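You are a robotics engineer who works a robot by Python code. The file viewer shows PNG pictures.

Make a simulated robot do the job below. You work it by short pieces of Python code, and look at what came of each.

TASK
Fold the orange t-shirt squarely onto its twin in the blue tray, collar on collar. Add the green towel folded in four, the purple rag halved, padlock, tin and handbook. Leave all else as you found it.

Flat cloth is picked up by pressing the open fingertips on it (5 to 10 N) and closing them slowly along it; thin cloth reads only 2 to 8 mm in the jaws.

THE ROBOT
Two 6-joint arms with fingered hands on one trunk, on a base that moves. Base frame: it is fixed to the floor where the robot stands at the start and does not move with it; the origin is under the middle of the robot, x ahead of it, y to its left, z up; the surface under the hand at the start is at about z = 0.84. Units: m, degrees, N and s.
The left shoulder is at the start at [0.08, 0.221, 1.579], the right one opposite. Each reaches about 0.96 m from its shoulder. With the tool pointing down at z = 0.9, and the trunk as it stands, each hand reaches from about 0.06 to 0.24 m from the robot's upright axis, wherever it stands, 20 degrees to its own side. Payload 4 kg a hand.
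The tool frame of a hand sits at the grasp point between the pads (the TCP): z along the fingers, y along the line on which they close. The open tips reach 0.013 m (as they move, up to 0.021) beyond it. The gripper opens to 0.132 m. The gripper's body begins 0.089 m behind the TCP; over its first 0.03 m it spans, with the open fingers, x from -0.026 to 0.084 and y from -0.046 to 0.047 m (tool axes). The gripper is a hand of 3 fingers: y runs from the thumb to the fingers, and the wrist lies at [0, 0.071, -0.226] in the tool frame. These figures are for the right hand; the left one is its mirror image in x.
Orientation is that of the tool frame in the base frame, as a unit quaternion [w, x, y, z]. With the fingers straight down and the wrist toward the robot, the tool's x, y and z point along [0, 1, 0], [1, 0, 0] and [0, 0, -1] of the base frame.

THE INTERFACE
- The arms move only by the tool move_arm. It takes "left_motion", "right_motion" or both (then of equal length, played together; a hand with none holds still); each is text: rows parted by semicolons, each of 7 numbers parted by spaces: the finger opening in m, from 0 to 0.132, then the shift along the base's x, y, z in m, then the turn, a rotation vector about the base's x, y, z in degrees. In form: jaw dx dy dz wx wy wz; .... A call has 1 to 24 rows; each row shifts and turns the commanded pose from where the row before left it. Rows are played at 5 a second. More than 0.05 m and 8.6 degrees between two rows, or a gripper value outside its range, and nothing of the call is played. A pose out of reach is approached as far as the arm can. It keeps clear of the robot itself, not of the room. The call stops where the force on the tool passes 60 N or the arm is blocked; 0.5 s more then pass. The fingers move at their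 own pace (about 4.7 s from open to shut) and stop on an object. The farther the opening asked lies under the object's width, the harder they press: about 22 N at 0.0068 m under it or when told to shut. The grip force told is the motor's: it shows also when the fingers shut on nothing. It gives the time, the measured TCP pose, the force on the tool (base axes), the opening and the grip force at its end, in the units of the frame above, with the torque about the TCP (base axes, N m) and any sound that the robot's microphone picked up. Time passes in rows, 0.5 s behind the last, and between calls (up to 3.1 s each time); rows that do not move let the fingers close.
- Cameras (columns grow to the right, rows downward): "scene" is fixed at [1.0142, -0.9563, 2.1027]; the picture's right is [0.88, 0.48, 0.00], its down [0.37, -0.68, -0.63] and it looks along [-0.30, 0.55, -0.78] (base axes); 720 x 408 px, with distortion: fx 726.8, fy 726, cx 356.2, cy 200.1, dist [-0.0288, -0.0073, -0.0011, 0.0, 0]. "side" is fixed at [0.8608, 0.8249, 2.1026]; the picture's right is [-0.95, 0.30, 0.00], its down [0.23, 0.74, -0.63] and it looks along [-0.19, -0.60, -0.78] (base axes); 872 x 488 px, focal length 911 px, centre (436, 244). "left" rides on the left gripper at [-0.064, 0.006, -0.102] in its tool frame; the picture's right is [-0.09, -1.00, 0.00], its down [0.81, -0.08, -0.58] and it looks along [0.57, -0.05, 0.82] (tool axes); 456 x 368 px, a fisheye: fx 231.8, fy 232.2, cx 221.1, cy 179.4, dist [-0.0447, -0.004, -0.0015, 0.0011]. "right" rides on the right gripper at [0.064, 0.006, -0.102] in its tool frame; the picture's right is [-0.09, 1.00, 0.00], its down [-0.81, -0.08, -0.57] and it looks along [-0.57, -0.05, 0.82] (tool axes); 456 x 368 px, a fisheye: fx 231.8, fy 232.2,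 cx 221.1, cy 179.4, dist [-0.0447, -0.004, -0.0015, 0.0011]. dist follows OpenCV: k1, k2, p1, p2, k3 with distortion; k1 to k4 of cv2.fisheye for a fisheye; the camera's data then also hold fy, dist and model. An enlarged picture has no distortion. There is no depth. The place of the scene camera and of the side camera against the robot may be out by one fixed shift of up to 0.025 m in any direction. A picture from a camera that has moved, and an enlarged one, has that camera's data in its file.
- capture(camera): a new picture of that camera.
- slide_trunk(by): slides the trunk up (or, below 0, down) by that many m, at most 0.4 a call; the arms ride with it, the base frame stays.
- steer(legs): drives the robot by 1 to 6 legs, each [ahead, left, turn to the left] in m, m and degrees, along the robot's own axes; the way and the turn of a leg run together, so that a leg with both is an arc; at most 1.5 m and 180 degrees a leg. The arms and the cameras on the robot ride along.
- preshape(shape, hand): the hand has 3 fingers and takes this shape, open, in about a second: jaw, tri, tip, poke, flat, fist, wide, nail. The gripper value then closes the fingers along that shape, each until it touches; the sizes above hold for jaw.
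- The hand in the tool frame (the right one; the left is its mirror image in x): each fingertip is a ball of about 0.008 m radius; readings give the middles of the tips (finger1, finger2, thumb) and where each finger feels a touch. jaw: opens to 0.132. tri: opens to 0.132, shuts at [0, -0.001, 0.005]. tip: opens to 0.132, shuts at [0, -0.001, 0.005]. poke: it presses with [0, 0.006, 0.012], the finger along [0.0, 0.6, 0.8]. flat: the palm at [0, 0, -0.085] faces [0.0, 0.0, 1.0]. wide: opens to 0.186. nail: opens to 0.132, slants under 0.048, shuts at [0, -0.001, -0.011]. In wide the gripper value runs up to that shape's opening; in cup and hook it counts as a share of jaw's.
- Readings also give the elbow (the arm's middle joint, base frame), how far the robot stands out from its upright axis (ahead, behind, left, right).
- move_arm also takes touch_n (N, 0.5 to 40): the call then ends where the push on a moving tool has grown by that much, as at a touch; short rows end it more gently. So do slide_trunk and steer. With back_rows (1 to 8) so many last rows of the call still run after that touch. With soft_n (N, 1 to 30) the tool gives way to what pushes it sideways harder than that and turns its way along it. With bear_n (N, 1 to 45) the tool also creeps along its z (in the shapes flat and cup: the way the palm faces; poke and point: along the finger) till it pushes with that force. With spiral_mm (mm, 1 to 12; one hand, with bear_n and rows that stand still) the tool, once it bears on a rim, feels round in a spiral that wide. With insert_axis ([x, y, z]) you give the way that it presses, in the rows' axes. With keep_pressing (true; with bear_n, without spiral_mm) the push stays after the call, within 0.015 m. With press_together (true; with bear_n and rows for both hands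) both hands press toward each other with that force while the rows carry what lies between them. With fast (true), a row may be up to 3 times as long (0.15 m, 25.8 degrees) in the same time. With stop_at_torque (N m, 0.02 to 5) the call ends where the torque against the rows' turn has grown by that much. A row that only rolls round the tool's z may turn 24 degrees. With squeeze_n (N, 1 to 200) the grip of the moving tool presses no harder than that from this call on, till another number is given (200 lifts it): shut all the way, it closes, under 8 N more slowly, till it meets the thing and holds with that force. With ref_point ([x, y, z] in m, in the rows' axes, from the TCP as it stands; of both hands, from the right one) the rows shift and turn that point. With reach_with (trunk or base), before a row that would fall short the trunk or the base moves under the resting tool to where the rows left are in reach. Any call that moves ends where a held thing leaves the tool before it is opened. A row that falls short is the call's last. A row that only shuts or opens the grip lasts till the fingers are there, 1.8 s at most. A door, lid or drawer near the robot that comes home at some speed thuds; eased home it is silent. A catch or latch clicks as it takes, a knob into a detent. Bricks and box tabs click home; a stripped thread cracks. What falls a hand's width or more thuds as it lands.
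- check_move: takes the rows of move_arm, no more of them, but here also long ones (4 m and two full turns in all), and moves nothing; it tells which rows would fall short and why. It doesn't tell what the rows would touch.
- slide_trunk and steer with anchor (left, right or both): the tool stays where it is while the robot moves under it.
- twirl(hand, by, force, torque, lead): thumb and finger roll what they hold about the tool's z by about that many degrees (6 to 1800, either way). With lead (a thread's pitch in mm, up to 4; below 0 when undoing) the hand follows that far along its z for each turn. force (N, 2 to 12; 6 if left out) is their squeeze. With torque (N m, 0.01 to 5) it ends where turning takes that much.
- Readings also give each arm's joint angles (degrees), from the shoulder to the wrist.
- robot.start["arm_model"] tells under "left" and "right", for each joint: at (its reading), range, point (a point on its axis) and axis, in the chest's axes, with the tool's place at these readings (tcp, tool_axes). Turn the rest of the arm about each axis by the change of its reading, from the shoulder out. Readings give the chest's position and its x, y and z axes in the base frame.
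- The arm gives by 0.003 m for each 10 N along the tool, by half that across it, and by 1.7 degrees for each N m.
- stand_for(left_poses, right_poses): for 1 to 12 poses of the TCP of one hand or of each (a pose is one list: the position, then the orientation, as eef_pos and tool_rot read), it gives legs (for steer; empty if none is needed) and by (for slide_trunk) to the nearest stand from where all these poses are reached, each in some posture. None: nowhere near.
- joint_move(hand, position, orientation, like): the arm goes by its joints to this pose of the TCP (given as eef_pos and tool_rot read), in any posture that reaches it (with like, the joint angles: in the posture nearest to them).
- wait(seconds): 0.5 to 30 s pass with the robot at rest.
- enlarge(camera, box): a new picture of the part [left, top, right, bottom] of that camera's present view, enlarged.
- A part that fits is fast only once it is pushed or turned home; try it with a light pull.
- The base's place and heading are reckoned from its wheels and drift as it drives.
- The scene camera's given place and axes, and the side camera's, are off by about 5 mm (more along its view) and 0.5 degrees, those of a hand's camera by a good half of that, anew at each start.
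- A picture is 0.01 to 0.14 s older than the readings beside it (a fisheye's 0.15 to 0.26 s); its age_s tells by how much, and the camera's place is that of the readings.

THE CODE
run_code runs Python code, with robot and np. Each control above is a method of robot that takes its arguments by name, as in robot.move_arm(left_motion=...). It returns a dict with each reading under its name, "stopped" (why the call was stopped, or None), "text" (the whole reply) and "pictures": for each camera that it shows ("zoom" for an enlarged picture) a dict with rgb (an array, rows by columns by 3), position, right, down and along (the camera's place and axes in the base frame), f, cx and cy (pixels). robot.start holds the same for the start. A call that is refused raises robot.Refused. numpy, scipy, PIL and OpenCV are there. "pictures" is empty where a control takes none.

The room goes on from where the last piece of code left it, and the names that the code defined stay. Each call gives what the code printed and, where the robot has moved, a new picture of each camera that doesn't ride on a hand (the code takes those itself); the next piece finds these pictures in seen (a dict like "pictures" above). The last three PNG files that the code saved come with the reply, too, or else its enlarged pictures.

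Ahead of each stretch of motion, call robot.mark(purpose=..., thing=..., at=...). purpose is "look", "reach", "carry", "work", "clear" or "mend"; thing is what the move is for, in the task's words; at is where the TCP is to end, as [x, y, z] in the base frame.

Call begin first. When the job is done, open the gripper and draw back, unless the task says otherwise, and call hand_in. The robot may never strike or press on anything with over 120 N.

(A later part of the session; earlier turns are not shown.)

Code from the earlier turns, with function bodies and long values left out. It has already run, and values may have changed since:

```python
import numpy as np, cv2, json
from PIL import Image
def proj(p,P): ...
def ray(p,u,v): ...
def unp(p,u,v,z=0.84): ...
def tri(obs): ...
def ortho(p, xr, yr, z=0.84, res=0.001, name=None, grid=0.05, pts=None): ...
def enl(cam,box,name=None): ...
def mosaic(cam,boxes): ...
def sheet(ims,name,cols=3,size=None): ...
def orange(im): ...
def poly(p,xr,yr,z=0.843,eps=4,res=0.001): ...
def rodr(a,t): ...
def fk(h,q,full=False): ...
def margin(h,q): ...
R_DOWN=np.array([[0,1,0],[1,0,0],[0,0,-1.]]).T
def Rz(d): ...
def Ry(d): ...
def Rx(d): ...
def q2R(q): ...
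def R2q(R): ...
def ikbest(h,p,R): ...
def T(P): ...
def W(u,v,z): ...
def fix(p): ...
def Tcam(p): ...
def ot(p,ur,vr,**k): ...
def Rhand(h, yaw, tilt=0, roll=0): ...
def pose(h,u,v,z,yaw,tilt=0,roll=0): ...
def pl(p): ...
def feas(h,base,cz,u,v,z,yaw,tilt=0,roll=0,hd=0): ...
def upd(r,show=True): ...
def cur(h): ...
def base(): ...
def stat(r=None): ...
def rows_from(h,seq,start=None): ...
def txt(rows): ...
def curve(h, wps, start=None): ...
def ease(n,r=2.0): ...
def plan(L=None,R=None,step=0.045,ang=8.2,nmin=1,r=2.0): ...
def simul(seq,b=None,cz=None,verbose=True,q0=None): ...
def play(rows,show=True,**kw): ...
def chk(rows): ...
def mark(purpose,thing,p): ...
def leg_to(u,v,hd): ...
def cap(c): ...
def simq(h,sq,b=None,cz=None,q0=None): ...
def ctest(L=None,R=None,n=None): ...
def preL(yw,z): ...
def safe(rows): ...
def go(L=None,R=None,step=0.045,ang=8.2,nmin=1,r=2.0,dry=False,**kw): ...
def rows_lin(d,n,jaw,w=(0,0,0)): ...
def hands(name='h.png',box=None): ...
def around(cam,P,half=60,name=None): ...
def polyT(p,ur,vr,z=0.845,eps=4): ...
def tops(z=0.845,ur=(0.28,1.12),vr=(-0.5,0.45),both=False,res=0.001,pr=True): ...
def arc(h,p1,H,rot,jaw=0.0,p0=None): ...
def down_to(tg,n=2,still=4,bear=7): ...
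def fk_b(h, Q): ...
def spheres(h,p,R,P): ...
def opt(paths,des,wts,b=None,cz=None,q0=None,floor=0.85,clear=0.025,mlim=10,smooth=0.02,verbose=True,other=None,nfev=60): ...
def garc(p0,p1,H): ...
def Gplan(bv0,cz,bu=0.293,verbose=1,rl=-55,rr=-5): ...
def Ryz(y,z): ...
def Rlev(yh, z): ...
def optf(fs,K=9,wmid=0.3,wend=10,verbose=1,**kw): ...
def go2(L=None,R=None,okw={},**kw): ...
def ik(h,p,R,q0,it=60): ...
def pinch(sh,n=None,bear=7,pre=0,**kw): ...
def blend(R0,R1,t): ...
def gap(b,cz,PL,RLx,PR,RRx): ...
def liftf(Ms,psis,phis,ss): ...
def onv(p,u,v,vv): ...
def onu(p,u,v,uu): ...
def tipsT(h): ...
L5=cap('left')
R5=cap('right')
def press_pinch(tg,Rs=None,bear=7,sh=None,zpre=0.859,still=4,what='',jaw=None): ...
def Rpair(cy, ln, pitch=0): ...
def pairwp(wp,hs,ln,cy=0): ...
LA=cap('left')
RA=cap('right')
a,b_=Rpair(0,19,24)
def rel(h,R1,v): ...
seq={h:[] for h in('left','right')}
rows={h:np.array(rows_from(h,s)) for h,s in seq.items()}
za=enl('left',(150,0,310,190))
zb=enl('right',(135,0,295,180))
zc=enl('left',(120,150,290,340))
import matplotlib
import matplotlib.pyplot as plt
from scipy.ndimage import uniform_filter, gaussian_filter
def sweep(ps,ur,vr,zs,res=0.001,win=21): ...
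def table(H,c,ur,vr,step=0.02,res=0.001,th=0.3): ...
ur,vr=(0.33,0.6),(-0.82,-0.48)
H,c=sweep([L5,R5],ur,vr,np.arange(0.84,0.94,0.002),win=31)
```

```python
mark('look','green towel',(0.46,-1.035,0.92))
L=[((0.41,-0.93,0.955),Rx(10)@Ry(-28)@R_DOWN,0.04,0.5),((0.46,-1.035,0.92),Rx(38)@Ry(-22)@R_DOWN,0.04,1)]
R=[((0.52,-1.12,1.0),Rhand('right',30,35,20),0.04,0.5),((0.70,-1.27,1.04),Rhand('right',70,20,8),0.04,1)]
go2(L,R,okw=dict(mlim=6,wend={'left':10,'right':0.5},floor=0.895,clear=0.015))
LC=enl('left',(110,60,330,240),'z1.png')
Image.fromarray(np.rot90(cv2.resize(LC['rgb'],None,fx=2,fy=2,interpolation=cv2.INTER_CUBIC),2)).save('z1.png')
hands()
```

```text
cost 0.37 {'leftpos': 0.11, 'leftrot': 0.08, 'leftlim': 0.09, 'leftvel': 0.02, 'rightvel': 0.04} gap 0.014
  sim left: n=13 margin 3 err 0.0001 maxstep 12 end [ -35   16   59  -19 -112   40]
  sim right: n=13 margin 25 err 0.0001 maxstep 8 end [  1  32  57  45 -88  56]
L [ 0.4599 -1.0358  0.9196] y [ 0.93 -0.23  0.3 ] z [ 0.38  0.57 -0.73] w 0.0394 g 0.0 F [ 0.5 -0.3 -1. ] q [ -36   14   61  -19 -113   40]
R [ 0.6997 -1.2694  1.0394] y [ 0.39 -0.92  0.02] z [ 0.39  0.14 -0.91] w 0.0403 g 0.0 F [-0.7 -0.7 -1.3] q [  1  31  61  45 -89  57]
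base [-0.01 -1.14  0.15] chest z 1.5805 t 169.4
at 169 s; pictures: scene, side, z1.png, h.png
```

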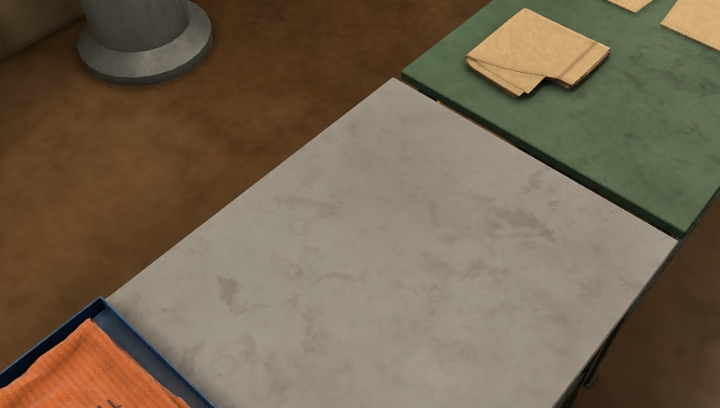

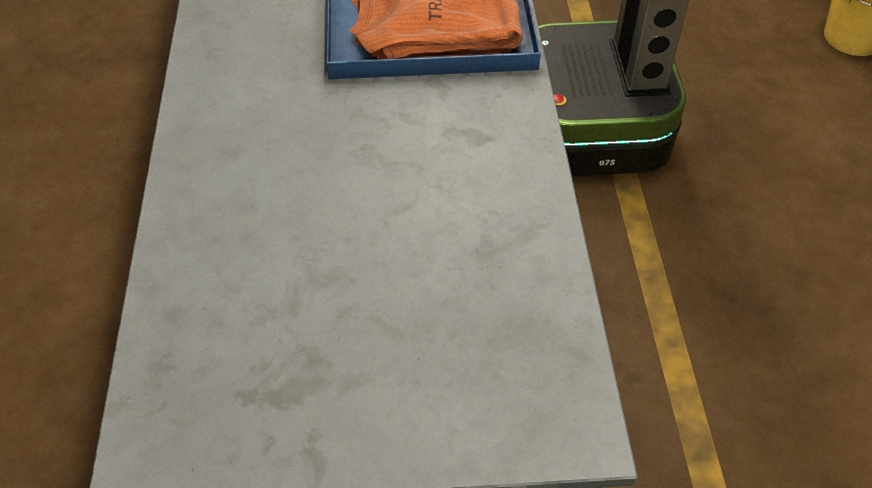

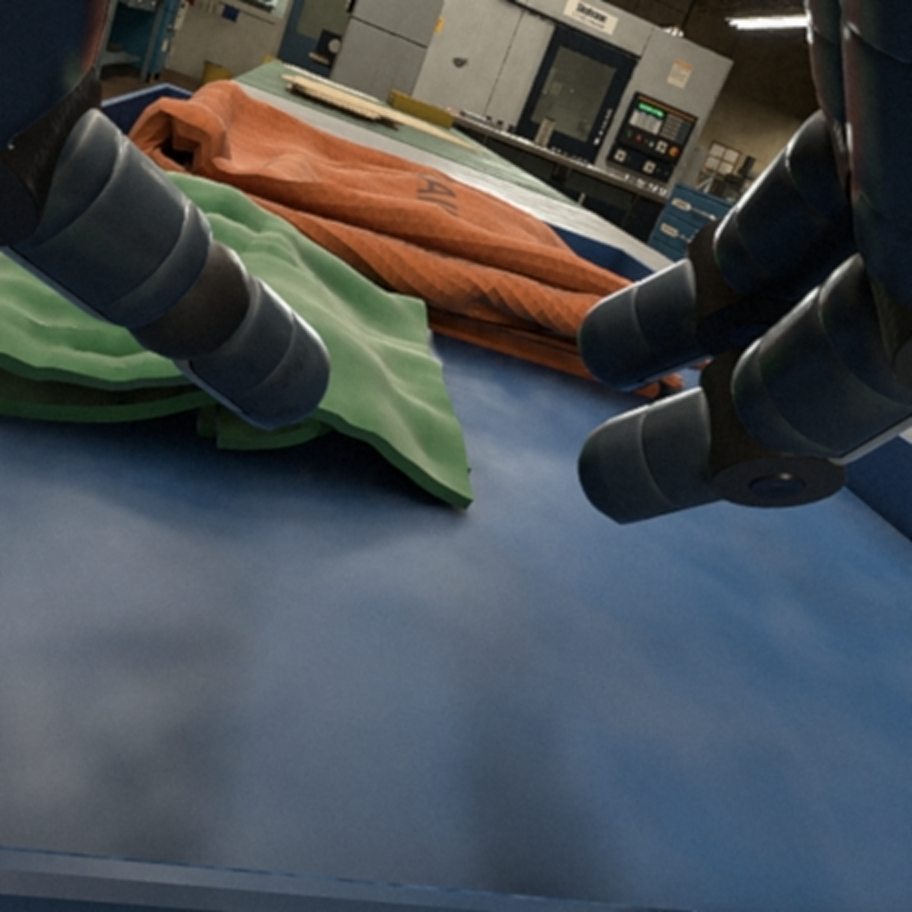

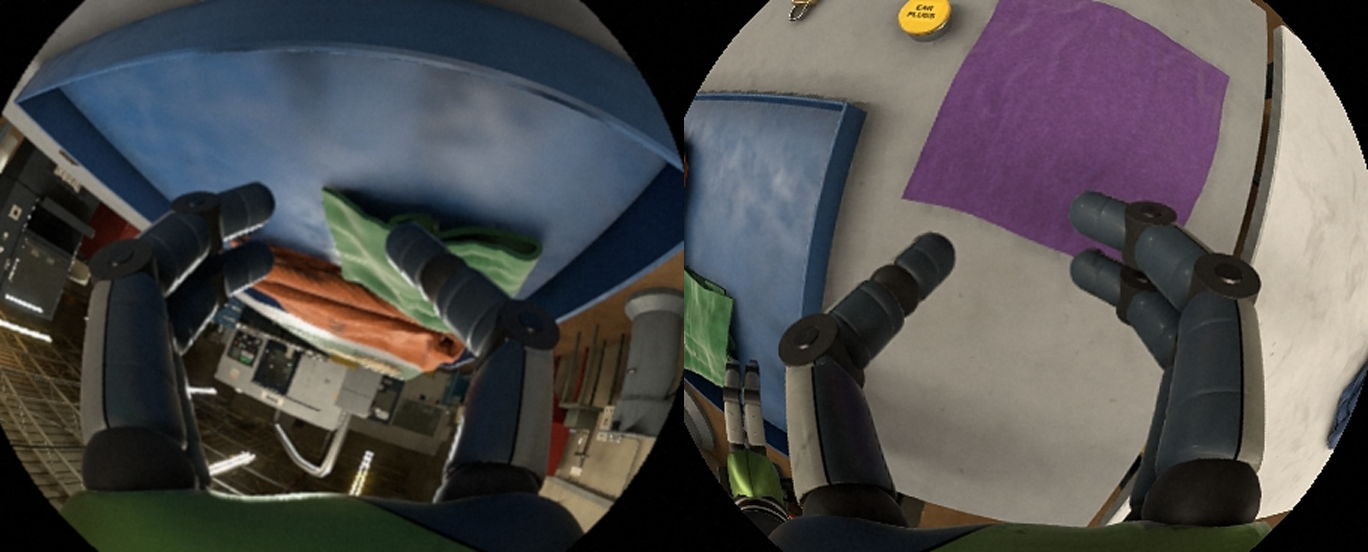

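```python
LC=enl('left',(205,95,375,200))
Image.fromarray(np.rot90(cv2.resize(LC['rgb'],None,fx=2,fy=2,interpolation=cv2.INTER_CUBIC),2)).save('z1.png')
LD=enl('left',(235,120,315,175))
Image.fromarray(np.rot90(cv2.resize(LD['rgb'],None,fx=2,fy=2,interpolation=cv2.INTER_CUBIC),2)).save('z2.png')
# elevation on the plane v=-0.955
us=np.arange(0.33,0.54,0.0002); zs_e=np.arange(0.91,0.825,-0.0002); UU,ZZ=np.meshgrid(us,zs_e)
uv=proj(Tcam(LC),np.stack([UU,np.full_like(UU,-0.957),ZZ],-1)).astype(np.float32)
im=cv2.remap(np.ascontiguousarray(LC['rgb']),uv[...,0],uv[...,1],cv2.INTER_CUBIC); im=np.clip(255*(im/255.)**0.6,0,255).astype(np.uint8)
for u in np.arange(0.34,0.54,0.02): c=int((u-0.33)/0.0002); cv2.line(im,(c,0),(c,15),(255,255,0),1); cv2.putText(im,f'{u:.2f}',(c-15,30),0,0.45,(255,255,0),1)
for z in np.arange(0.84,0.91,0.01): r=int((0.91-z)/0.0002); cv2.line(im,(0,r),(15,r),(255,255,0),1); cv2.putText(im,f'{z:.2f}',(18,r+4),0,0.45,(255,255,0),1)
Image.fromarray(im).save('e.png')
```

```text
at 169 s; pictures: z1.png, z2.png, e.png
```

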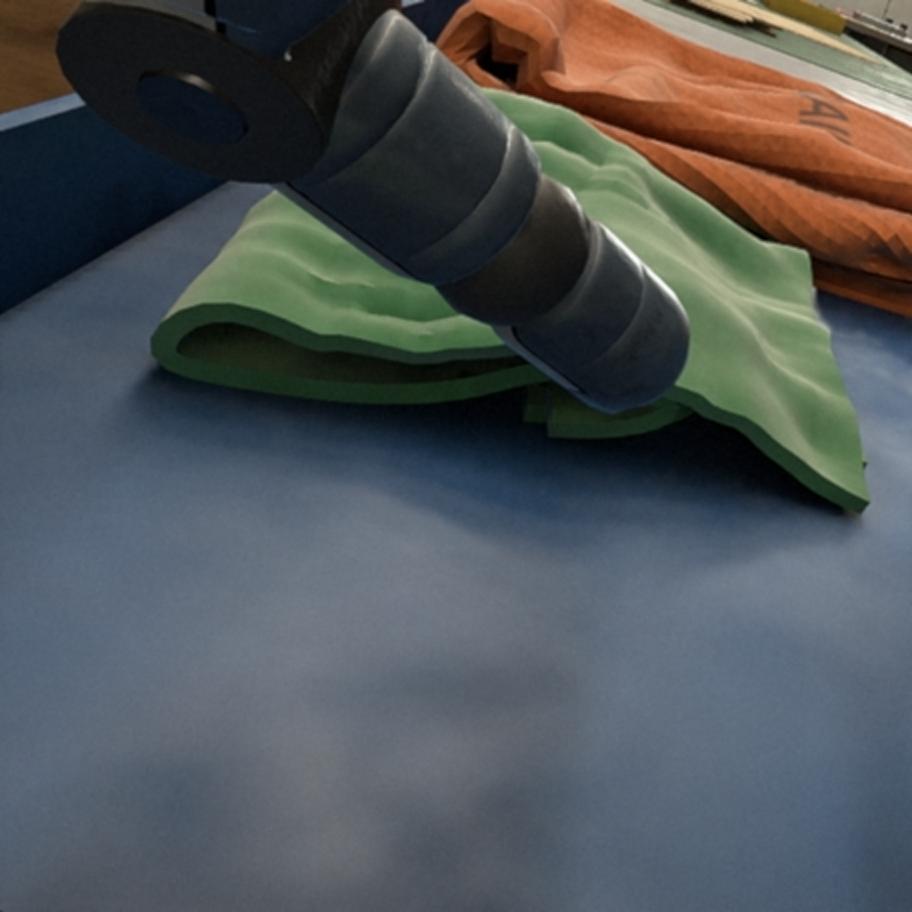

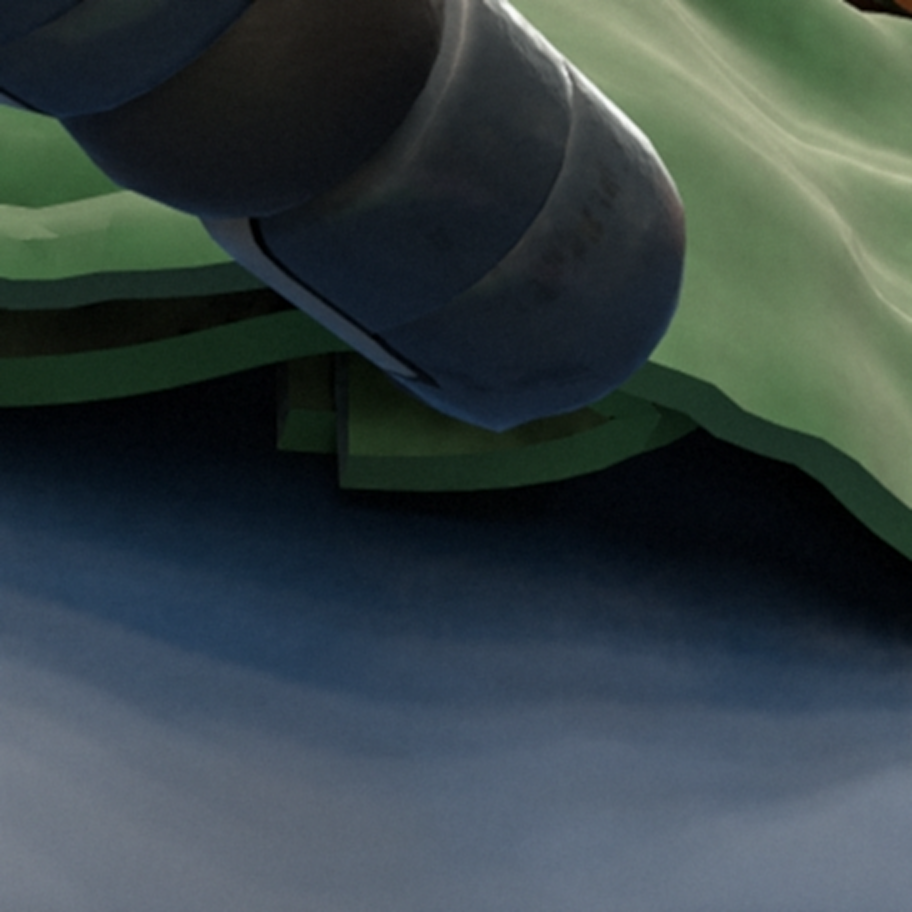

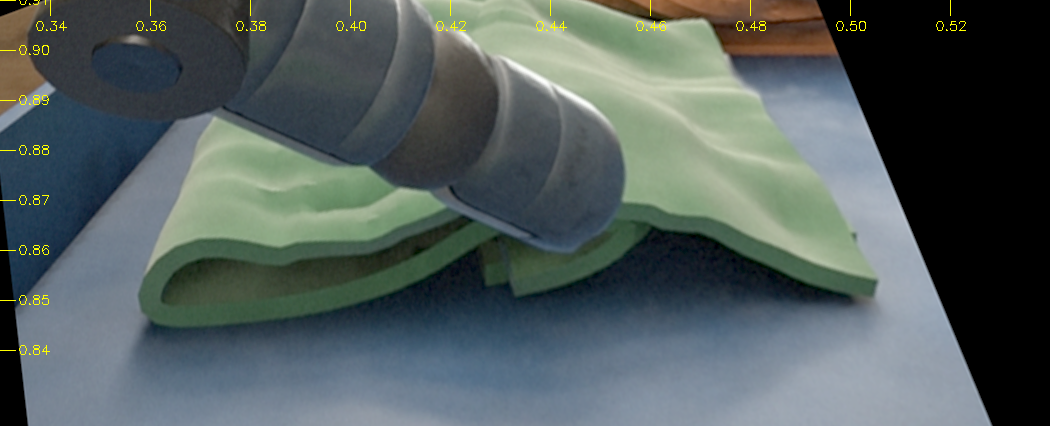

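```python
print('hanging corners were',np.round(T(tri([(LA,516/1.5,66/1.5),(RA,157/1.5,246/1.5)])[0]),3),np.round(T(tri([(LA,529/1.5,290/1.5),(RA,111/1.5,36/1.5)])[0]),3),'tcp 0.519 / 1.057')
q0={'left':[0,10,0,70,10,-95,0],'right':[-30,10,0,70,15,-85,20]}
for b in (base(),(-0.01,-1.0,0),(-0.08,-0.95,0),(-0.1,-0.885,0)):
  for pt in (5,9):
    a,b_=Rpair(0,19,pt)
    for z in (0.862,0.895):
        g=gap(b,1.58,(0.397,-0.82,z),a,(0.397,-0.936,z),b_); print(np.round(b,2),pt,z,g and g[2])
for b in ((0.14,-1.14,0),(0.2,-1.14,0),(0.16,-1.0,0)):
    for (u,z,pt) in ((0.81,0.98,50),(0.79,0.935,45),(0.62,0.9,35),(0.39,0.89,30)):
        a,b_=Rpair(0,19,pt); g=gap(b,1.58,(u,-0.82,z),a,(u,-0.936,z),b_); print(b,u,z,g and g[2])
```

```text
hanging corners were [ 0.494 -1.297  0.919] [ 0.467 -1.152  0.931] tcp 0.519 / 1.057
[-0.01 -1.14  0.15] 5 0.862 {'left': (3, [24, 10, 62, -1, -112, -32]), 'right': (10, [-42, 40, 12, 37, -74, 18])}
[-0.01 -1.14  0.15] 5 0.895 None
[-0.01 -1.14  0.15] 9 0.862 {'left': (6, [25, 8, 66, 0, -109, -33]), 'right': (29, [-44, 31, 31, 34, -78, 24])}
[-0.01 -1.14  0.15] 9 0.895 None
[-0.01 -1.    0.  ] 5 0.862 {'left': (4, [5, 4, 70, 12, -111, -12]), 'right': (18, [-29, 14, 58, 30, -97, 18])}
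[-0.01 -1.    0.  ] 5 0.895 None
[-0.01 -1.    0.  ] 9 0.862 {'left': (6, [5, 1, 74, 12, -109, -13]), 'right': (21, [-30, 11, 62, 29, -94, 18])}
[-0.01 -1.    0.  ] 9 0.895 {'left': (1, [5, 0, 81, 13, -114, -11]), 'right': (15, [-30, 9, 71, 29, -100, 22])}
[-0.08 -0.95  0.  ] 5 0.862 {'left': (9, [-2, 17, 53, 16, -106, -6]), 'right': (18, [-20, 23, 43, 26, -97, 8])}
[-0.08 -0.95  0.  ] 5 0.895 {'left': (3, [-2, 14, 63, 17, -112, -4]), 'right': (11, [-20, 19, 55, 26, -104, 12])}
[-0.08 -0.95  0.  ] 9 0.862 {'left': (11, [-2, 13, 58, 16, -104, -7]), 'right': (20, [-20, 19, 50, 25, -95, 9])}
[-0.08 -0.95  0.  ] 9 0.895 {'left': (5, [-2, 11, 67, 17, -110, -5]), 'right': (13, [-20, 16, 60, 25, -102, 12])}
[-0.1  -0.88  0.  ] 5 0.862 {'left': (15, [-10, 23, 44, 21, -100, 0]), 'right': (16, [-11, 24, 43, 21, -99, 1])}
[-0.1  -0.88  0.  ] 5 0.895 {'left': (7, [-10, 19, 55, 21, -108, 3]), 'right': (8, [-11, 20, 55, 22, -107, 4])}
[-0.1  -0.88  0.  ] 9 0.862 {'left': (16, [-10, 19, 50, 20, -99, 0]), 'right': (17, [-12, 20, 50, 21, -98, 1])}
[-0.1  -0.88  0.  ] 9 0.895 {'left': (9, [-10, 16, 61, 21, -106, 3]), 'right': (10, [-12, 17, 60, 21, -105, 4])}
(0.14, -1.14, 0) 0.81 0.98 {'left': (34, [20, 21, 63, 17, -81, -36]), 'right': (16, [-36, 46, 18, 9, -50, 18])}
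(0.14, -1.14, 0) 0.79 0.935 None
(0.14, -1.14, 0) 0.62 0.9 {'left': (22, [27, 2, 79, 10, -93, -39]), 'right': (46, [-46, 21, 53, 16, -69, 29])}
(0.14, -1.14, 0) 0.39 0.89 {'left': (19, [53, -23, 101, -1, -96, -64]), 'right': (37, [-70, 1, 79, 17, -71, 55])}
(0.2, -1.14, 0) 0.81 0.98 {'left': (29, [22, 11, 77, 16, -86, -37]), 'right': (48, [-40, 29, 50, 7, -64, 25])}
(0.2, -1.14, 0) 0.79 0.935 {'left': (30, [23, 12, 70, 15, -85, -37]), 'right': (37, [-40, 32, 39, 10, -59, 23])}
(0.2, -1.14, 0) 0.62 0.9 {'left': (20, [32, -6, 88, 9, -95, -44]), 'right': (44, [-51, 13, 65, 15, -71, 36])}
(0.2, -1.14, 0) 0.39 0.89 {'left': (21, [68, -27, 103, -5, -94, -79]), 'right': (28, [-79, -2, 82, 15, -69, 64])}
(0.16, -1.0, 0) 0.81 0.98 {'left': (34, [4, 12, 75, 15, -81, -19]), 'right': (44, [-25, 20, 64, 10, -71, 9])}
(0.16, -1.0, 0) 0.79 0.935 {'left': (36, [4, 13, 68, 15, -79, -19]), 'right': (46, [-25, 22, 56, 13, -69, 8])}
(0.16, -1.0, 0) 0.62 0.9 {'left': (26, [6, -7, 89, 14, -89, -18]), 'right': (36, [-33, 2, 79, 16, -79, 19])}
(0.16, -1.0, 0) 0.39 0.89 {'left': (29, [16, -37, 108, 11, -86, -30]), 'right': (43, [-63, -20, 98, 18, -72, 47])}
at 169 s; pictures: none, as the robot has not moved
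```

```python
a,b_=Rpair(0,19,9); a2,b2=Rpair(0,19,24)
L=[((0.455,-0.93,0.945),Rx(5)@Ry(-30)@R_DOWN,0.034,0.4),((0.425,-0.822,0.915),a2,0.032,0.8),((0.402,-0.817,0.884),Rpair(0,19,13)[0],0.032,1)]
R=[((0.57,-1.12,0.99),Rhand('right',35,28,15),0.034,0.4),((0.43,-0.95,0.92),b2,0.032,0.8),((0.402,-0.939,0.884),Rpair(0,19,13)[1],0.032,1)]
mark('mend','green towel',(0.398,-0.818,0.86))
go2(L,R,okw=dict(mlim=4,floor=0.87,clear=0.012))
LB=cap('left'); RB=cap('right')
ot(LB,(0.28,0.58),(-1.0,-0.7),z=0.862,res=0.0006,name='o1.png');
ot(RB,(0.28,0.58),(-1.05,-0.75),z=0.862,res=0.0006,name='o2.png');
hands()
```

```text
cost 0.1 {'leftvel': 0.03, 'rightvel': 0.03} gap 0.012
  sim left: n=18 margin 3 err 0.0000 maxstep 8 end [  26    5   74    1 -111  -35]
  sim right: n=18 margin 24 err 0.0000 maxstep 5 end [-44  24  47  31 -83  28]
L [ 0.4022 -0.8161  0.8842] y [0.98 0.   0.22] z [ 0.21 -0.33 -0.92] w 0.0332 g 0.0 F [ 0.2 -0.8  1.1] q [  26    4   75    1 -111  -35]
R [ 0.4026 -0.9388  0.8846] y [ 0.97 -0.    0.23] z [ 0.22  0.32 -0.92] w 0.0319 g 0.0 F [-0.5  0.5 -0.2] q [-44  22  51  30 -84  30]
base [-0.01 -1.14  0.15] chest z 1.5805 t 174.3
at 174 s; pictures: scene, side, o1.png, o2.png, h.png
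```

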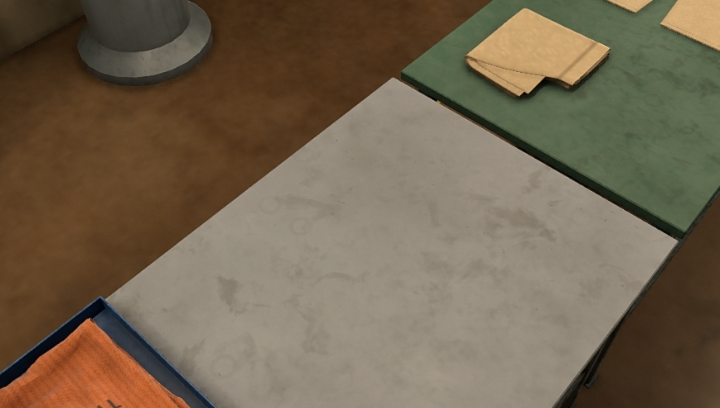

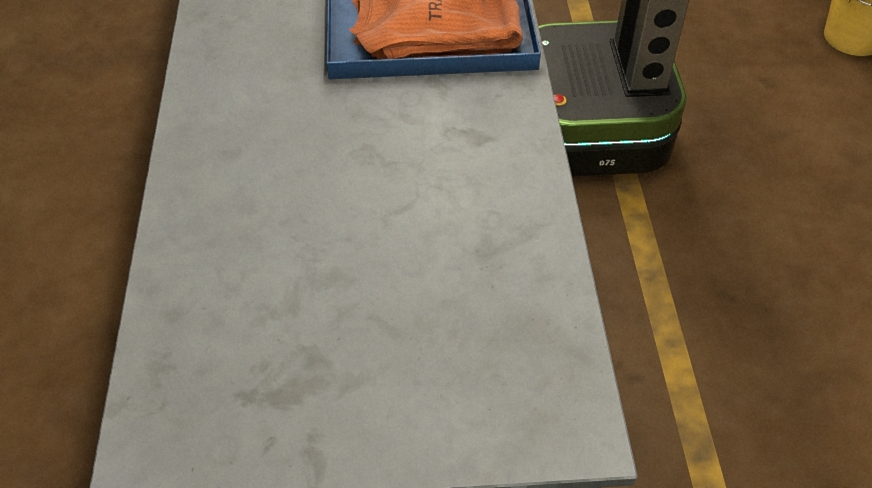

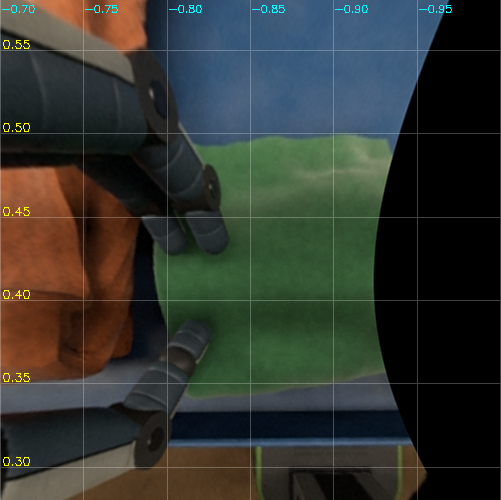

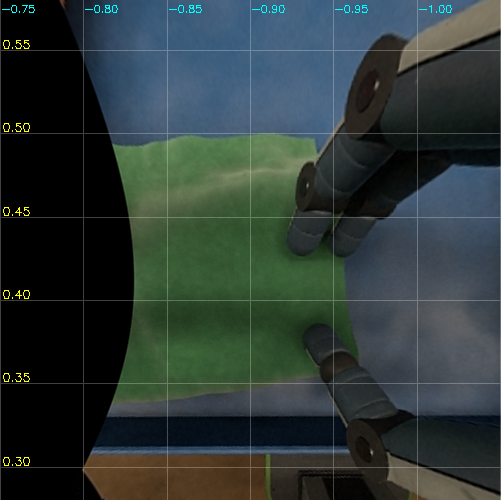

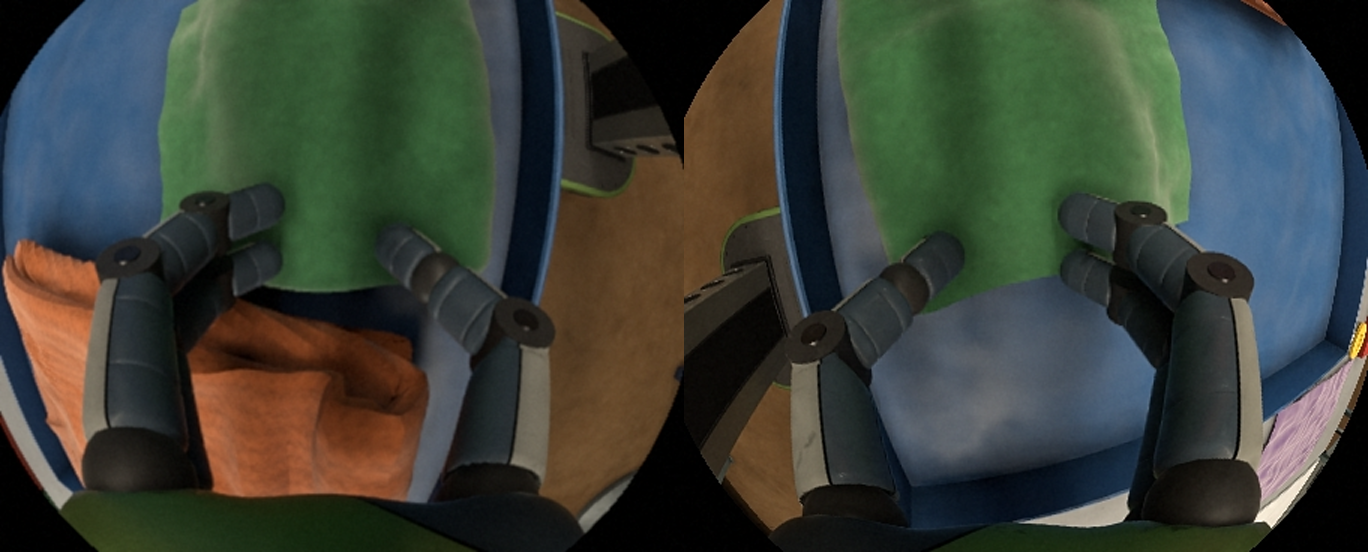

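```python
for b in ((-0.01,-1.0,0),(0.0,-0.95,0),(-0.01,-0.89,0)):
    for (u,z,pt) in ((0.492,0.858,5),(0.492,0.885,9),(0.42,1.0,35),(0.345,1.13,55),(0.50,0.965,55),(0.40,0.90,55)):
        a,b_=Rpair(0,19,pt); g=gap(b,1.58,(u,-0.82,z),a,(u,-0.936,z),b_); print(b,u,z,g and g[2])
```

```text
(-0.01, -1.0, 0) 0.492 0.858 None
(-0.01, -1.0, 0) 0.492 0.885 {'left': (7, [4, 17, 58, 13, -108, -12]), 'right': (22, [-25, 27, 43, 26, -93, 12])}
(-0.01, -1.0, 0) 0.42 1.0 {'left': (10, [6, -14, 111, 14, -105, -15]), 'right': (20, [-36, -4, 102, 16, -95, 26])}
(-0.01, -1.0, 0) 0.345 1.13 {'left': (5, [12, -36, 142, 17, -95, -23]), 'right': (17, [-55, -17, 130, -2, -94, 41])}
(-0.01, -1.0, 0) 0.5 0.965 {'left': (40, [6, -11, 98, 16, -75, -23]), 'right': (48, [-35, -2, 88, 5, -67, 20])}
(-0.01, -1.0, 0) 0.4 0.9 {'left': (43, [9, -23, 95, 18, -63, -30]), 'right': (56, [-47, -10, 85, 1, -56, 32])}
(0.0, -0.95, 0) 0.492 0.858 {'left': (12, [-2, 21, 47, 16, -103, -7]), 'right': (22, [-19, 28, 35, 25, -93, 6])}
(0.0, -0.95, 0) 0.492 0.885 {'left': (8, [-2, 15, 61, 16, -107, -5]), 'right': (16, [-20, 20, 53, 25, -99, 10])}
(0.0, -0.95, 0) 0.42 1.0 {'left': (12, [-4, -16, 113, 15, -103, -5]), 'right': (19, [-30, -9, 107, 16, -96, 20])}
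(0.0, -0.95, 0) 0.345 1.13 {'left': (4, [-8, -39, 143, 13, -89, -5]), 'right': (11, [-50, -25, 136, 0, -91, 36])}
(0.0, -0.95, 0) 0.5 0.965 {'left': (43, [-4, -13, 99, 14, -72, -13]), 'right': (47, [-29, -7, 93, 7, -68, 13])}
(0.0, -0.95, 0) 0.4 0.9 {'left': (41, [-5, -25, 96, 15, -58, -15]), 'right': (50, [-40, -16, 91, 3, -55, 25])}
(-0.01, -0.89, 0) 0.492 0.858 {'left': (16, [-9, 25, 40, 20, -99, -1]), 'right': (18, [-12, 26, 38, 22, -97, 0])}
(-0.01, -0.89, 0) 0.492 0.885 {'left': (11, [-10, 18, 57, 20, -104, 1]), 'right': (13, [-12, 19, 55, 21, -102, 3])}
(-0.01, -0.89, 0) 0.42 1.0 {'left': (15, [-15, -12, 110, 16, -100, 6]), 'right': (16, [-19, -11, 109, 16, -99, 10])}
(-0.01, -0.89, 0) 0.345 1.13 {'left': (7, [-28, -33, 140, 7, -89, 15]), 'right': (8, [-35, -31, 139, 5, -89, 21])}
(-0.01, -0.89, 0) 0.5 0.965 {'left': (45, [-15, -10, 96, 11, -70, -2]), 'right': (45, [-19, -9, 96, 10, -70, 2])}
(-0.01, -0.89, 0) 0.4 0.9 {'left': (45, [-21, -21, 94, 11, -56, 3]), 'right': (46, [-27, -20, 93, 9, -55, 9])}
at 174 s; pictures: none, as the robot has not moved
```

```python
mark('mend','green towel',(0.497,-0.82,0.885))
r=upd(robot.steer(legs=[[0.0,0.24,0.0]],anchor='both'))
a,b_=Rpair(0,19,8)
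go([((0.45,-0.818,0.896),Rpair(0,19,12)[0],0.032,0.5),((0.497,-0.818,0.888),a,0.032,1)],[((0.45,-0.934,0.896),Rpair(0,19,12)[1],0.032,0.5),((0.497,-0.934,0.888),b_,0.032,1)],step=0.03)
LB=enl('left',(90,0,370,270)); RB=enl('right',(70,0,350,270))
ot(LB,(0.36,0.6),(-0.98,-0.74),z=0.853,res=0.0004,name='o1.png',grid=0.02);
ot(RB,(0.36,0.6),(-1.02,-0.78),z=0.853,res=0.0004,name='o2.png',grid=0.02);
hands()
```

```text
L [ 0.4031 -0.8225  0.8842] y [ 0.98 -0.    0.22] z [ 0.21 -0.33 -0.92] w 0.0251 g 0.6 F [-0.3 -0.2 -0.1] q [ -11   -1   81   20 -105    3]
R [ 0.4029 -0.9451  0.8852] y [ 0.97 -0.01  0.23] z [ 0.22  0.33 -0.92] w 0.0319 g 0.0 F [-0.3  1.1 -0.9] q [ -16    0   80   22 -103    8]
base [-0.012 -0.902 -0.45 ] chest z 1.5805 t 179.8
  sim left: n=6 margin 8 err 0.0001 maxstep 8 end [  -7   19   55   19 -105   -1]
  sim right: n=6 margin 11 err 0.0001 maxstep 8 end [ -14   22   51   22 -102    4]
L [ 0.4967 -0.8179  0.8882] y [0.99 0.   0.14] z [ 0.13 -0.32 -0.94] w 0.0319 g 0.0 F [-0.9 -0.6 -0.1] q [  -8   17   58   20 -106    0]
R [ 0.4967 -0.9342  0.8884] y [0.99 0.   0.14] z [ 0.13  0.32 -0.94] w 0.0319 g 0.1 F [-0.5  0.7 -0.1] q [ -14   20   55   22 -103    5]
base [-0.012 -0.902 -0.45 ] chest z 1.5805 t 181.8
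at 182 s; pictures: scene, side, o1.png, o2.png, h.png
```

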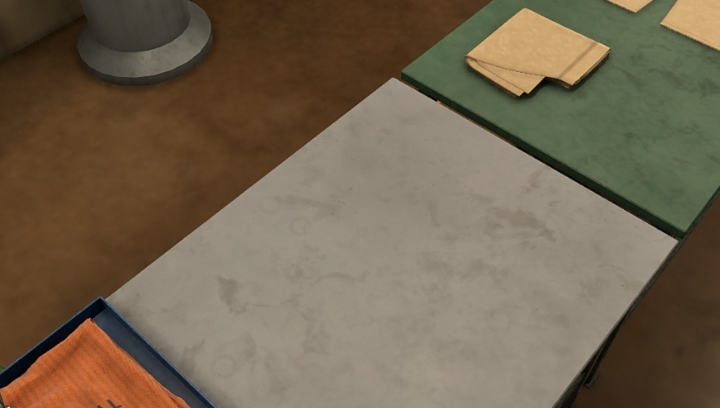

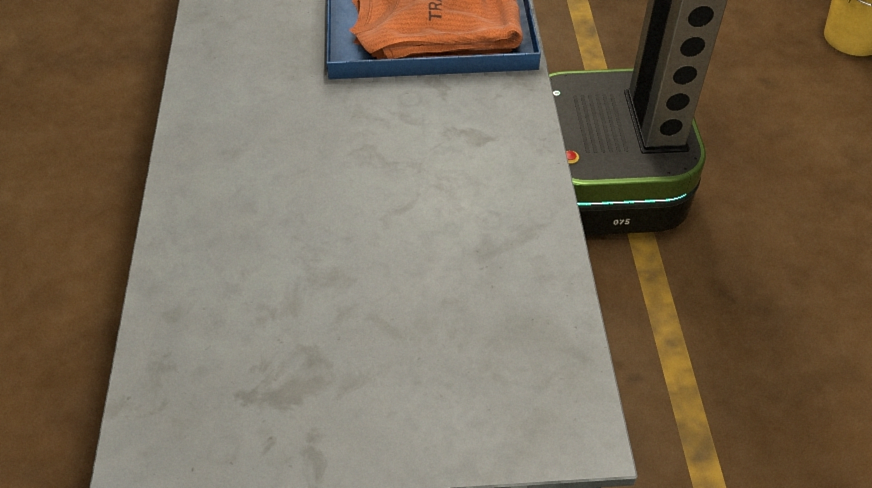

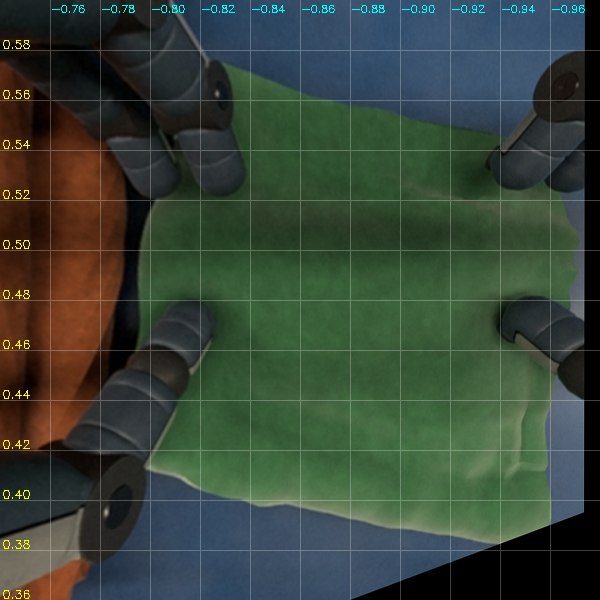

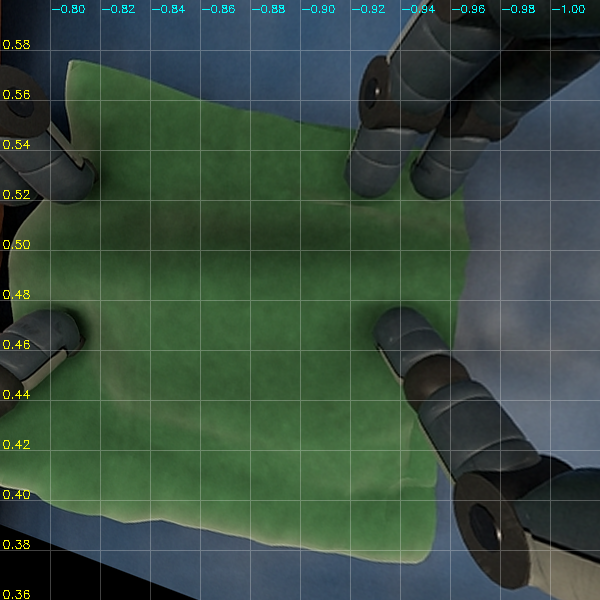

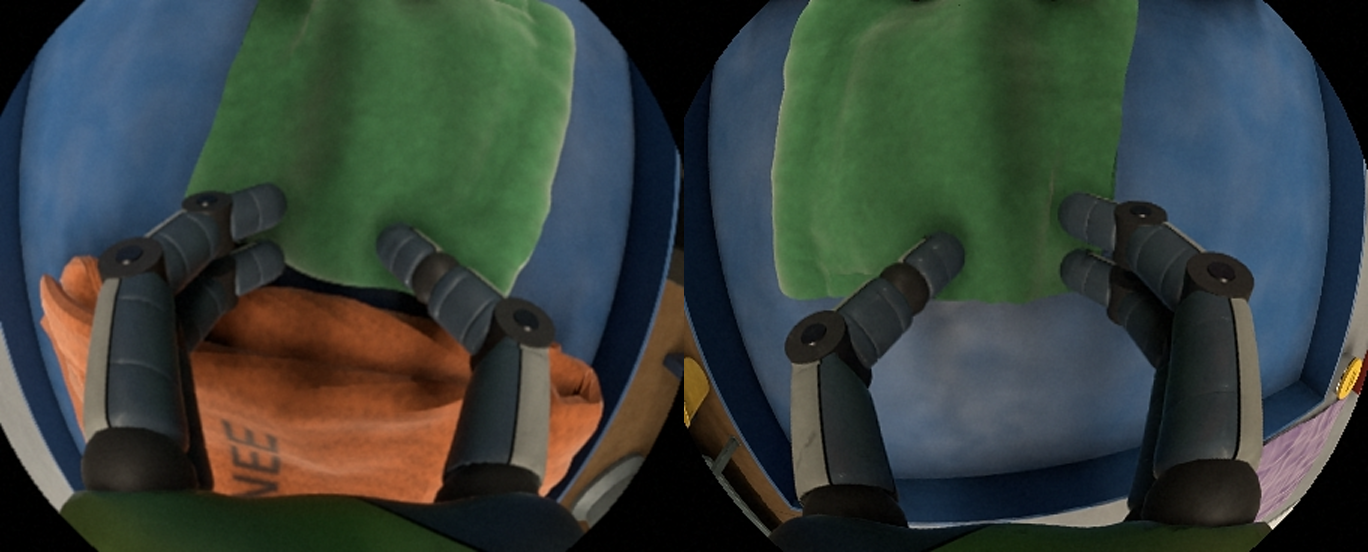

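```python
tg={'left':(0.555,-0.829),'right':(0.529,-0.936)}
for cz in (1.58,1.56,1.54):
  for cy in (-8,0):
    for z,pt in ((0.857,6),(0.875,8),(0.90,14)):
        a,b_=Rpair(cy,20,pt); g=gap(base(),cz,(*tg['left'],z),a,(*tg['right'],z),b_); print(cz,cy,z,g and (g[0],g[2]))
```

```text
1.58 -8 0.857 None
1.58 -8 0.875 None
1.58 -8 0.9 (0.007, {'left': (16, [-8, 28, 43, 15, -99, -11]), 'right': (18, [-13, 20, 56, 24, -97, 10])})
1.58 0 0.857 None
1.58 0 0.875 (0.009, {'left': (10, [-7, 42, 12, 19, -86, -8]), 'right': (22, [-13, 32, 31, 22, -93, -1])})
1.58 0 0.9 (0.01, {'left': (17, [-8, 25, 48, 19, -98, -3]), 'right': (16, [-13, 22, 53, 21, -99, 2])})
1.56 -8 0.857 None
1.56 -8 0.875 (0.007, {'left': (20, [-8, 39, 23, 15, -95, -12]), 'right': (17, [-12, 25, 46, 26, -98, 9])})
1.56 -8 0.9 (0.007, {'left': (12, [-8, 26, 50, 16, -103, -9]), 'right': (15, [-13, 18, 62, 24, -100, 12])})
1.56 0 0.857 None
1.56 0 0.875 (0.01, {'left': (18, [-7, 33, 33, 19, -97, -4]), 'right': (16, [-13, 28, 41, 22, -99, 1])})
1.56 0 0.9 (0.01, {'left': (12, [-8, 24, 54, 19, -103, -1]), 'right': (12, [-13, 21, 59, 21, -103, 4])})
1.54 -8 0.857 None
1.54 -8 0.875 (0.007, {'left': (12, [-8, 33, 36, 16, -103, -9]), 'right': (13, [-12, 23, 53, 26, -102, 11])})
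1.54 -8 0.9 (0.007, {'left': (7, [-8, 25, 56, 16, -108, -8]), 'right': (11, [-13, 17, 67, 25, -104, 13])})
1.54 0 0.857 (0.01, {'left': (18, [-7, 36, 27, 20, -97, -4]), 'right': (15, [-12, 30, 38, 22, -100, 1])})
1.54 0 0.875 (0.01, {'left': (12, [-7, 30, 42, 20, -103, -2]), 'right': (11, [-13, 26, 49, 22, -104, 3])})
1.54 0 0.9 (0.01, {'left': (9, [-8, 22, 59, 20, -106, 0]), 'right': (9, [-13, 19, 64, 22, -106, 5])})
at 182 s; pictures: none, as the robot has not moved
```

```python
import time
stat()
pl=cap('left'); pr=cap('right')
from PIL import Image
Image.fromarray(np.hstack([pl['rgb'],pr['rgb']])).resize((1824,736),Image.LANCZOS).save('both.png')
```

```text
L [ 0.4967 -0.8179  0.8882] y [0.99 0.   0.14] z [ 0.13 -0.32 -0.94] w 0.0319 g 0.0 F [-0.9 -0.6 -0.1] q [  -8   17   58   20 -106    0]
R [ 0.4967 -0.9342  0.8884] y [0.99 0.   0.14] z [ 0.13  0.32 -0.94] w 0.0319 g 0.1 F [-0.5  0.7 -0.1] q [ -14   20   55   22 -103    5]
base [-0.012 -0.902 -0.45 ] chest z 1.5805 t 181.8
at 182 s; pictures: both.png
```

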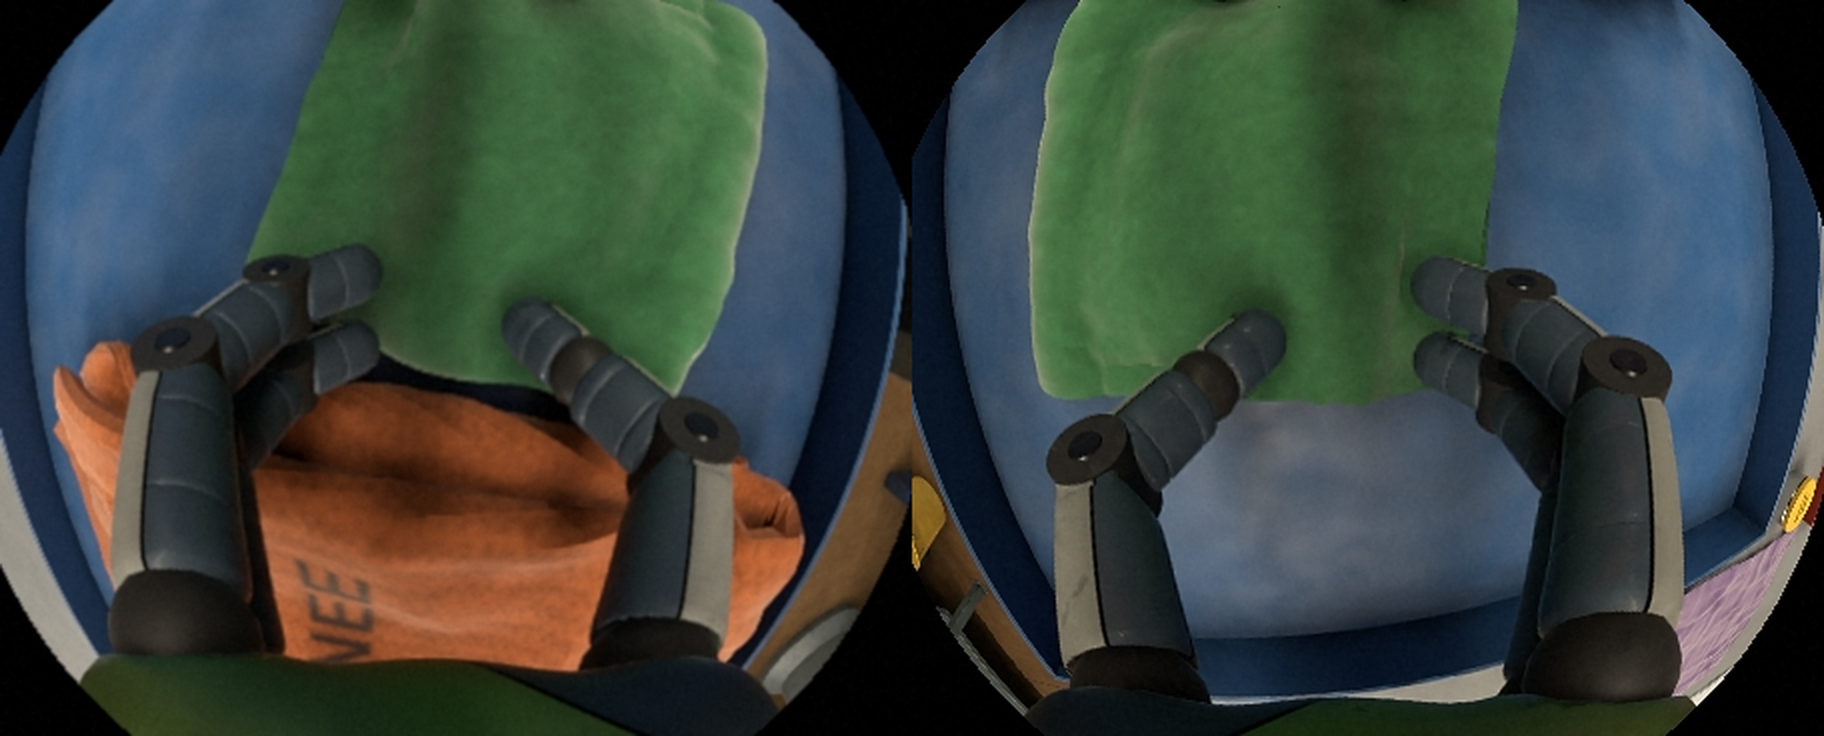

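```python
pl=cap('left'); pr=cap('right')
a=ot(pl,(0.32,0.66),(-1.04,-0.72),z=0.862,res=0.0005,name='a.png',grid=0.02)
b=ot(pr,(0.32,0.66),(-1.04,-0.72),z=0.862,res=0.0005,name='b.png',grid=0.02)
```

```text
at 182 s; pictures: a.png, b.png
```

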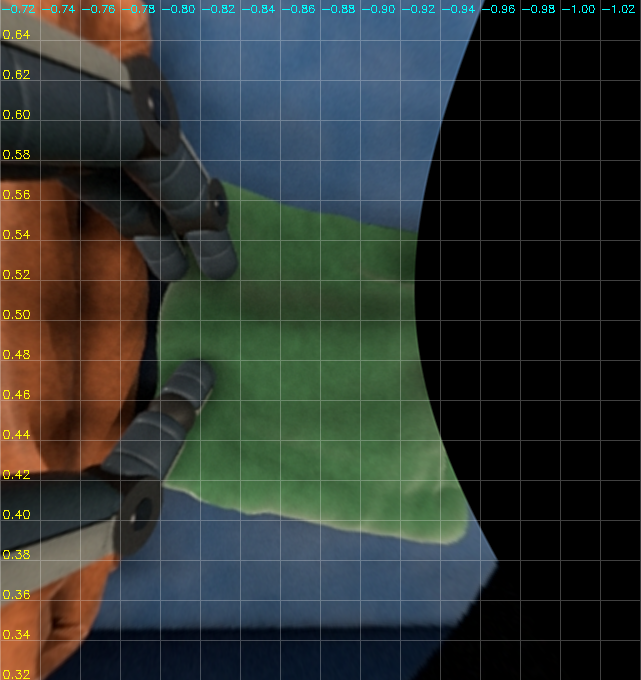

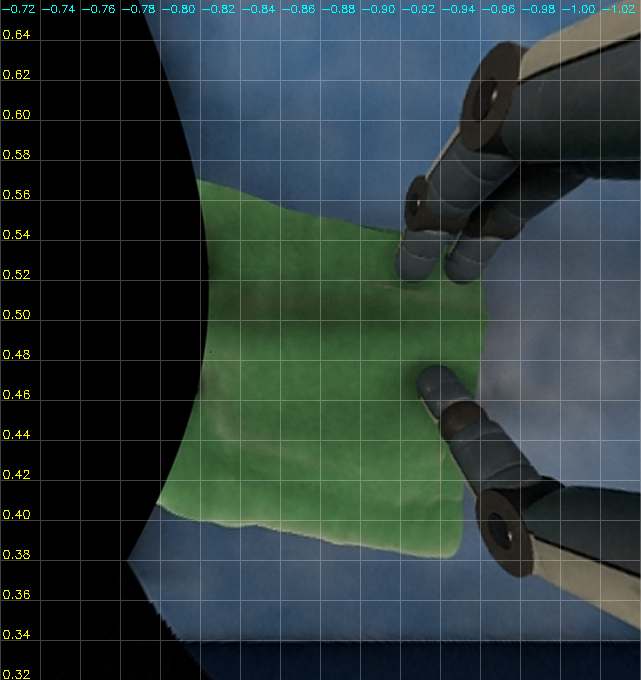

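```python
b=base()
for cy in (0,-6,-11):
  for ln in (20,23):
    RL,RR=Rpair(cy,ln,6)
    print(cy,ln,gap(b,1.54,(0.555,-0.829,0.857),RL,(0.531,-0.938,0.857),RR))
    print('   ',ctest([((0.555,-0.829,0.897),RL,0.032)],[((0.531,-0.938,0.897),RR,0.032)])[:300])
print('drape')
for (u,z,pt) in [(0.50,1.0,30),(0.42,1.13,50),(0.36,1.13,55),(0.36,1.11,55),(0.43,1.04,40),(0.50,0.965,20),(0.50,0.965,40),(0.45,0.93,50),(0.41,0.90,55),(0.39,0.90,55),(0.39,0.90,40),(0.37,0.92,55)]:
    L,R=pairwp([(u,-0.885,z,pt,1)],0.056,21)
    print(u,z,pt,gap(b,1.5805,L[0][0],L[0][1],R[0][0],R[0][1]), ctest(L,R)[:100])
```

```text
0 20 (0.011, (np.int64(10), np.int64(10)), {'left': (18, [-7, 36, 27, 20, -97, -4]), 'right': (15, [-12, 31, 37, 22, -100, 1])})
    every row is in reach
0 23 (0.023, (np.int64(10), np.int64(10)), {'left': (19, [-6, 37, 24, 21, -96, -8]), 'right': (16, [-11, 31, 36, 24, -99, -2])})
    every row is in reach
-6 20 (0.009, (np.int64(10), np.int64(10)), {'left': (10, [-8, 44, 12, 16, -91, -11]), 'right': (16, [-12, 28, 41, 25, -99, 7])})
    every row is in reach
-6 23 None
    every row is in reach
-11 20 None
    every row is in reach
-11 23 None
    left hand would fall short: row 1 (row 1: the arm is stretched; short by 0.005 m and 1.0 degrees; the last pose is in reach with the trunk moved by -0.05 m; with reach_with the robot looks for a place from which the rows are in reach)
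drape
0.5 1.0 30 (0.013, (np.int64(10), np.int64(10)), {'left': (9, [-9, 2, 96, 18, -106, 1]), 'right': (11, [-15, 4, 94, 19, -104, 6])}) every row is in reach
0.42 1.13 50 (0.013, (np.int64(10), np.int64(10)), {'left': (13, [-15, -18, 132, 13, -102, 5]), 'right': (14, [-23, -16, 130, 12, -101, 11])}) every row is in reach
0.36 1.13 55 (0.013, (np.int64(10), np.int64(10)), {'left': (8, [-22, -31, 139, 10, -90, 8]), 'right': (10, [-32, -28, 137, 7, -90, 17])}) every row is in reach
0.36 1.11 55 (0.013, (np.int64(10), np.int64(10)), {'left': (11, [-22, -32, 136, 10, -86, 8]), 'right': (13, [-32, -29, 134, 7, -86, 16])}) every row is in reach
0.43 1.04 40 (0.013, (np.int64(10), np.int64(10)), {'left': (14, [-13, -14, 116, 16, -101, 3]), 'right': (16, [-20, -12, 115, 16, -99, 9])}) every row is in reach
0.5 0.965 20 (0.013, (np.int64(10), np.int64(10)), {'left': (5, [-8, 8, 83, 20, -110, 2]), 'right': (7, [-14, 10, 81, 22, -108, 6])}) every row is in reach
0.5 0.965 40 (0.013, (np.int64(10), np.int64(10)), {'left': (25, [-10, -3, 94, 16, -90, -3]), 'right': (27, [-16, -2, 92, 16, -88, 2])}) every row is in reach
0.45 0.93 50 (0.013, (np.int64(10), np.int64(10)), {'left': (45, [-14, -14, 96, 14, -70, -4]), 'right': (46, [-21, -12, 94, 13, -69, 2])}) every row is in reach
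0.41 0.9 55 (0.013, (np.int64(10), np.int64(10)), {'left': (46, [-17, -20, 93, 14, -56, -4]), 'right': (48, [-26, -18, 91, 11, -55, 5])}) every row is in reach
0.39 0.9 55 (0.013, (np.int64(10), np.int64(10)), {'left': (43, [-19, -23, 95, 13, -55, -2]), 'right': (46, [-28, -20, 93, 10, -54, 7])}) every row is in reach
0.39 0.9 40 (0.013, (np.int64(10), np.int64(10)), {'left': (38, [-15, -17, 96, 16, -77, -2]), 'right': (40, [-23, -15, 94, 16, -75, 5])}) every row is in reach
0.37 0.92 55 (0.013, (np.int64(10), np.int64(10)), {'left': (39, [-21, -27, 101, 12, -57, 1]), 'right': (42, [-30, -24, 99, 9, -56, 11])}) every row is in reach
at 182 s; pictures: scene, side
```

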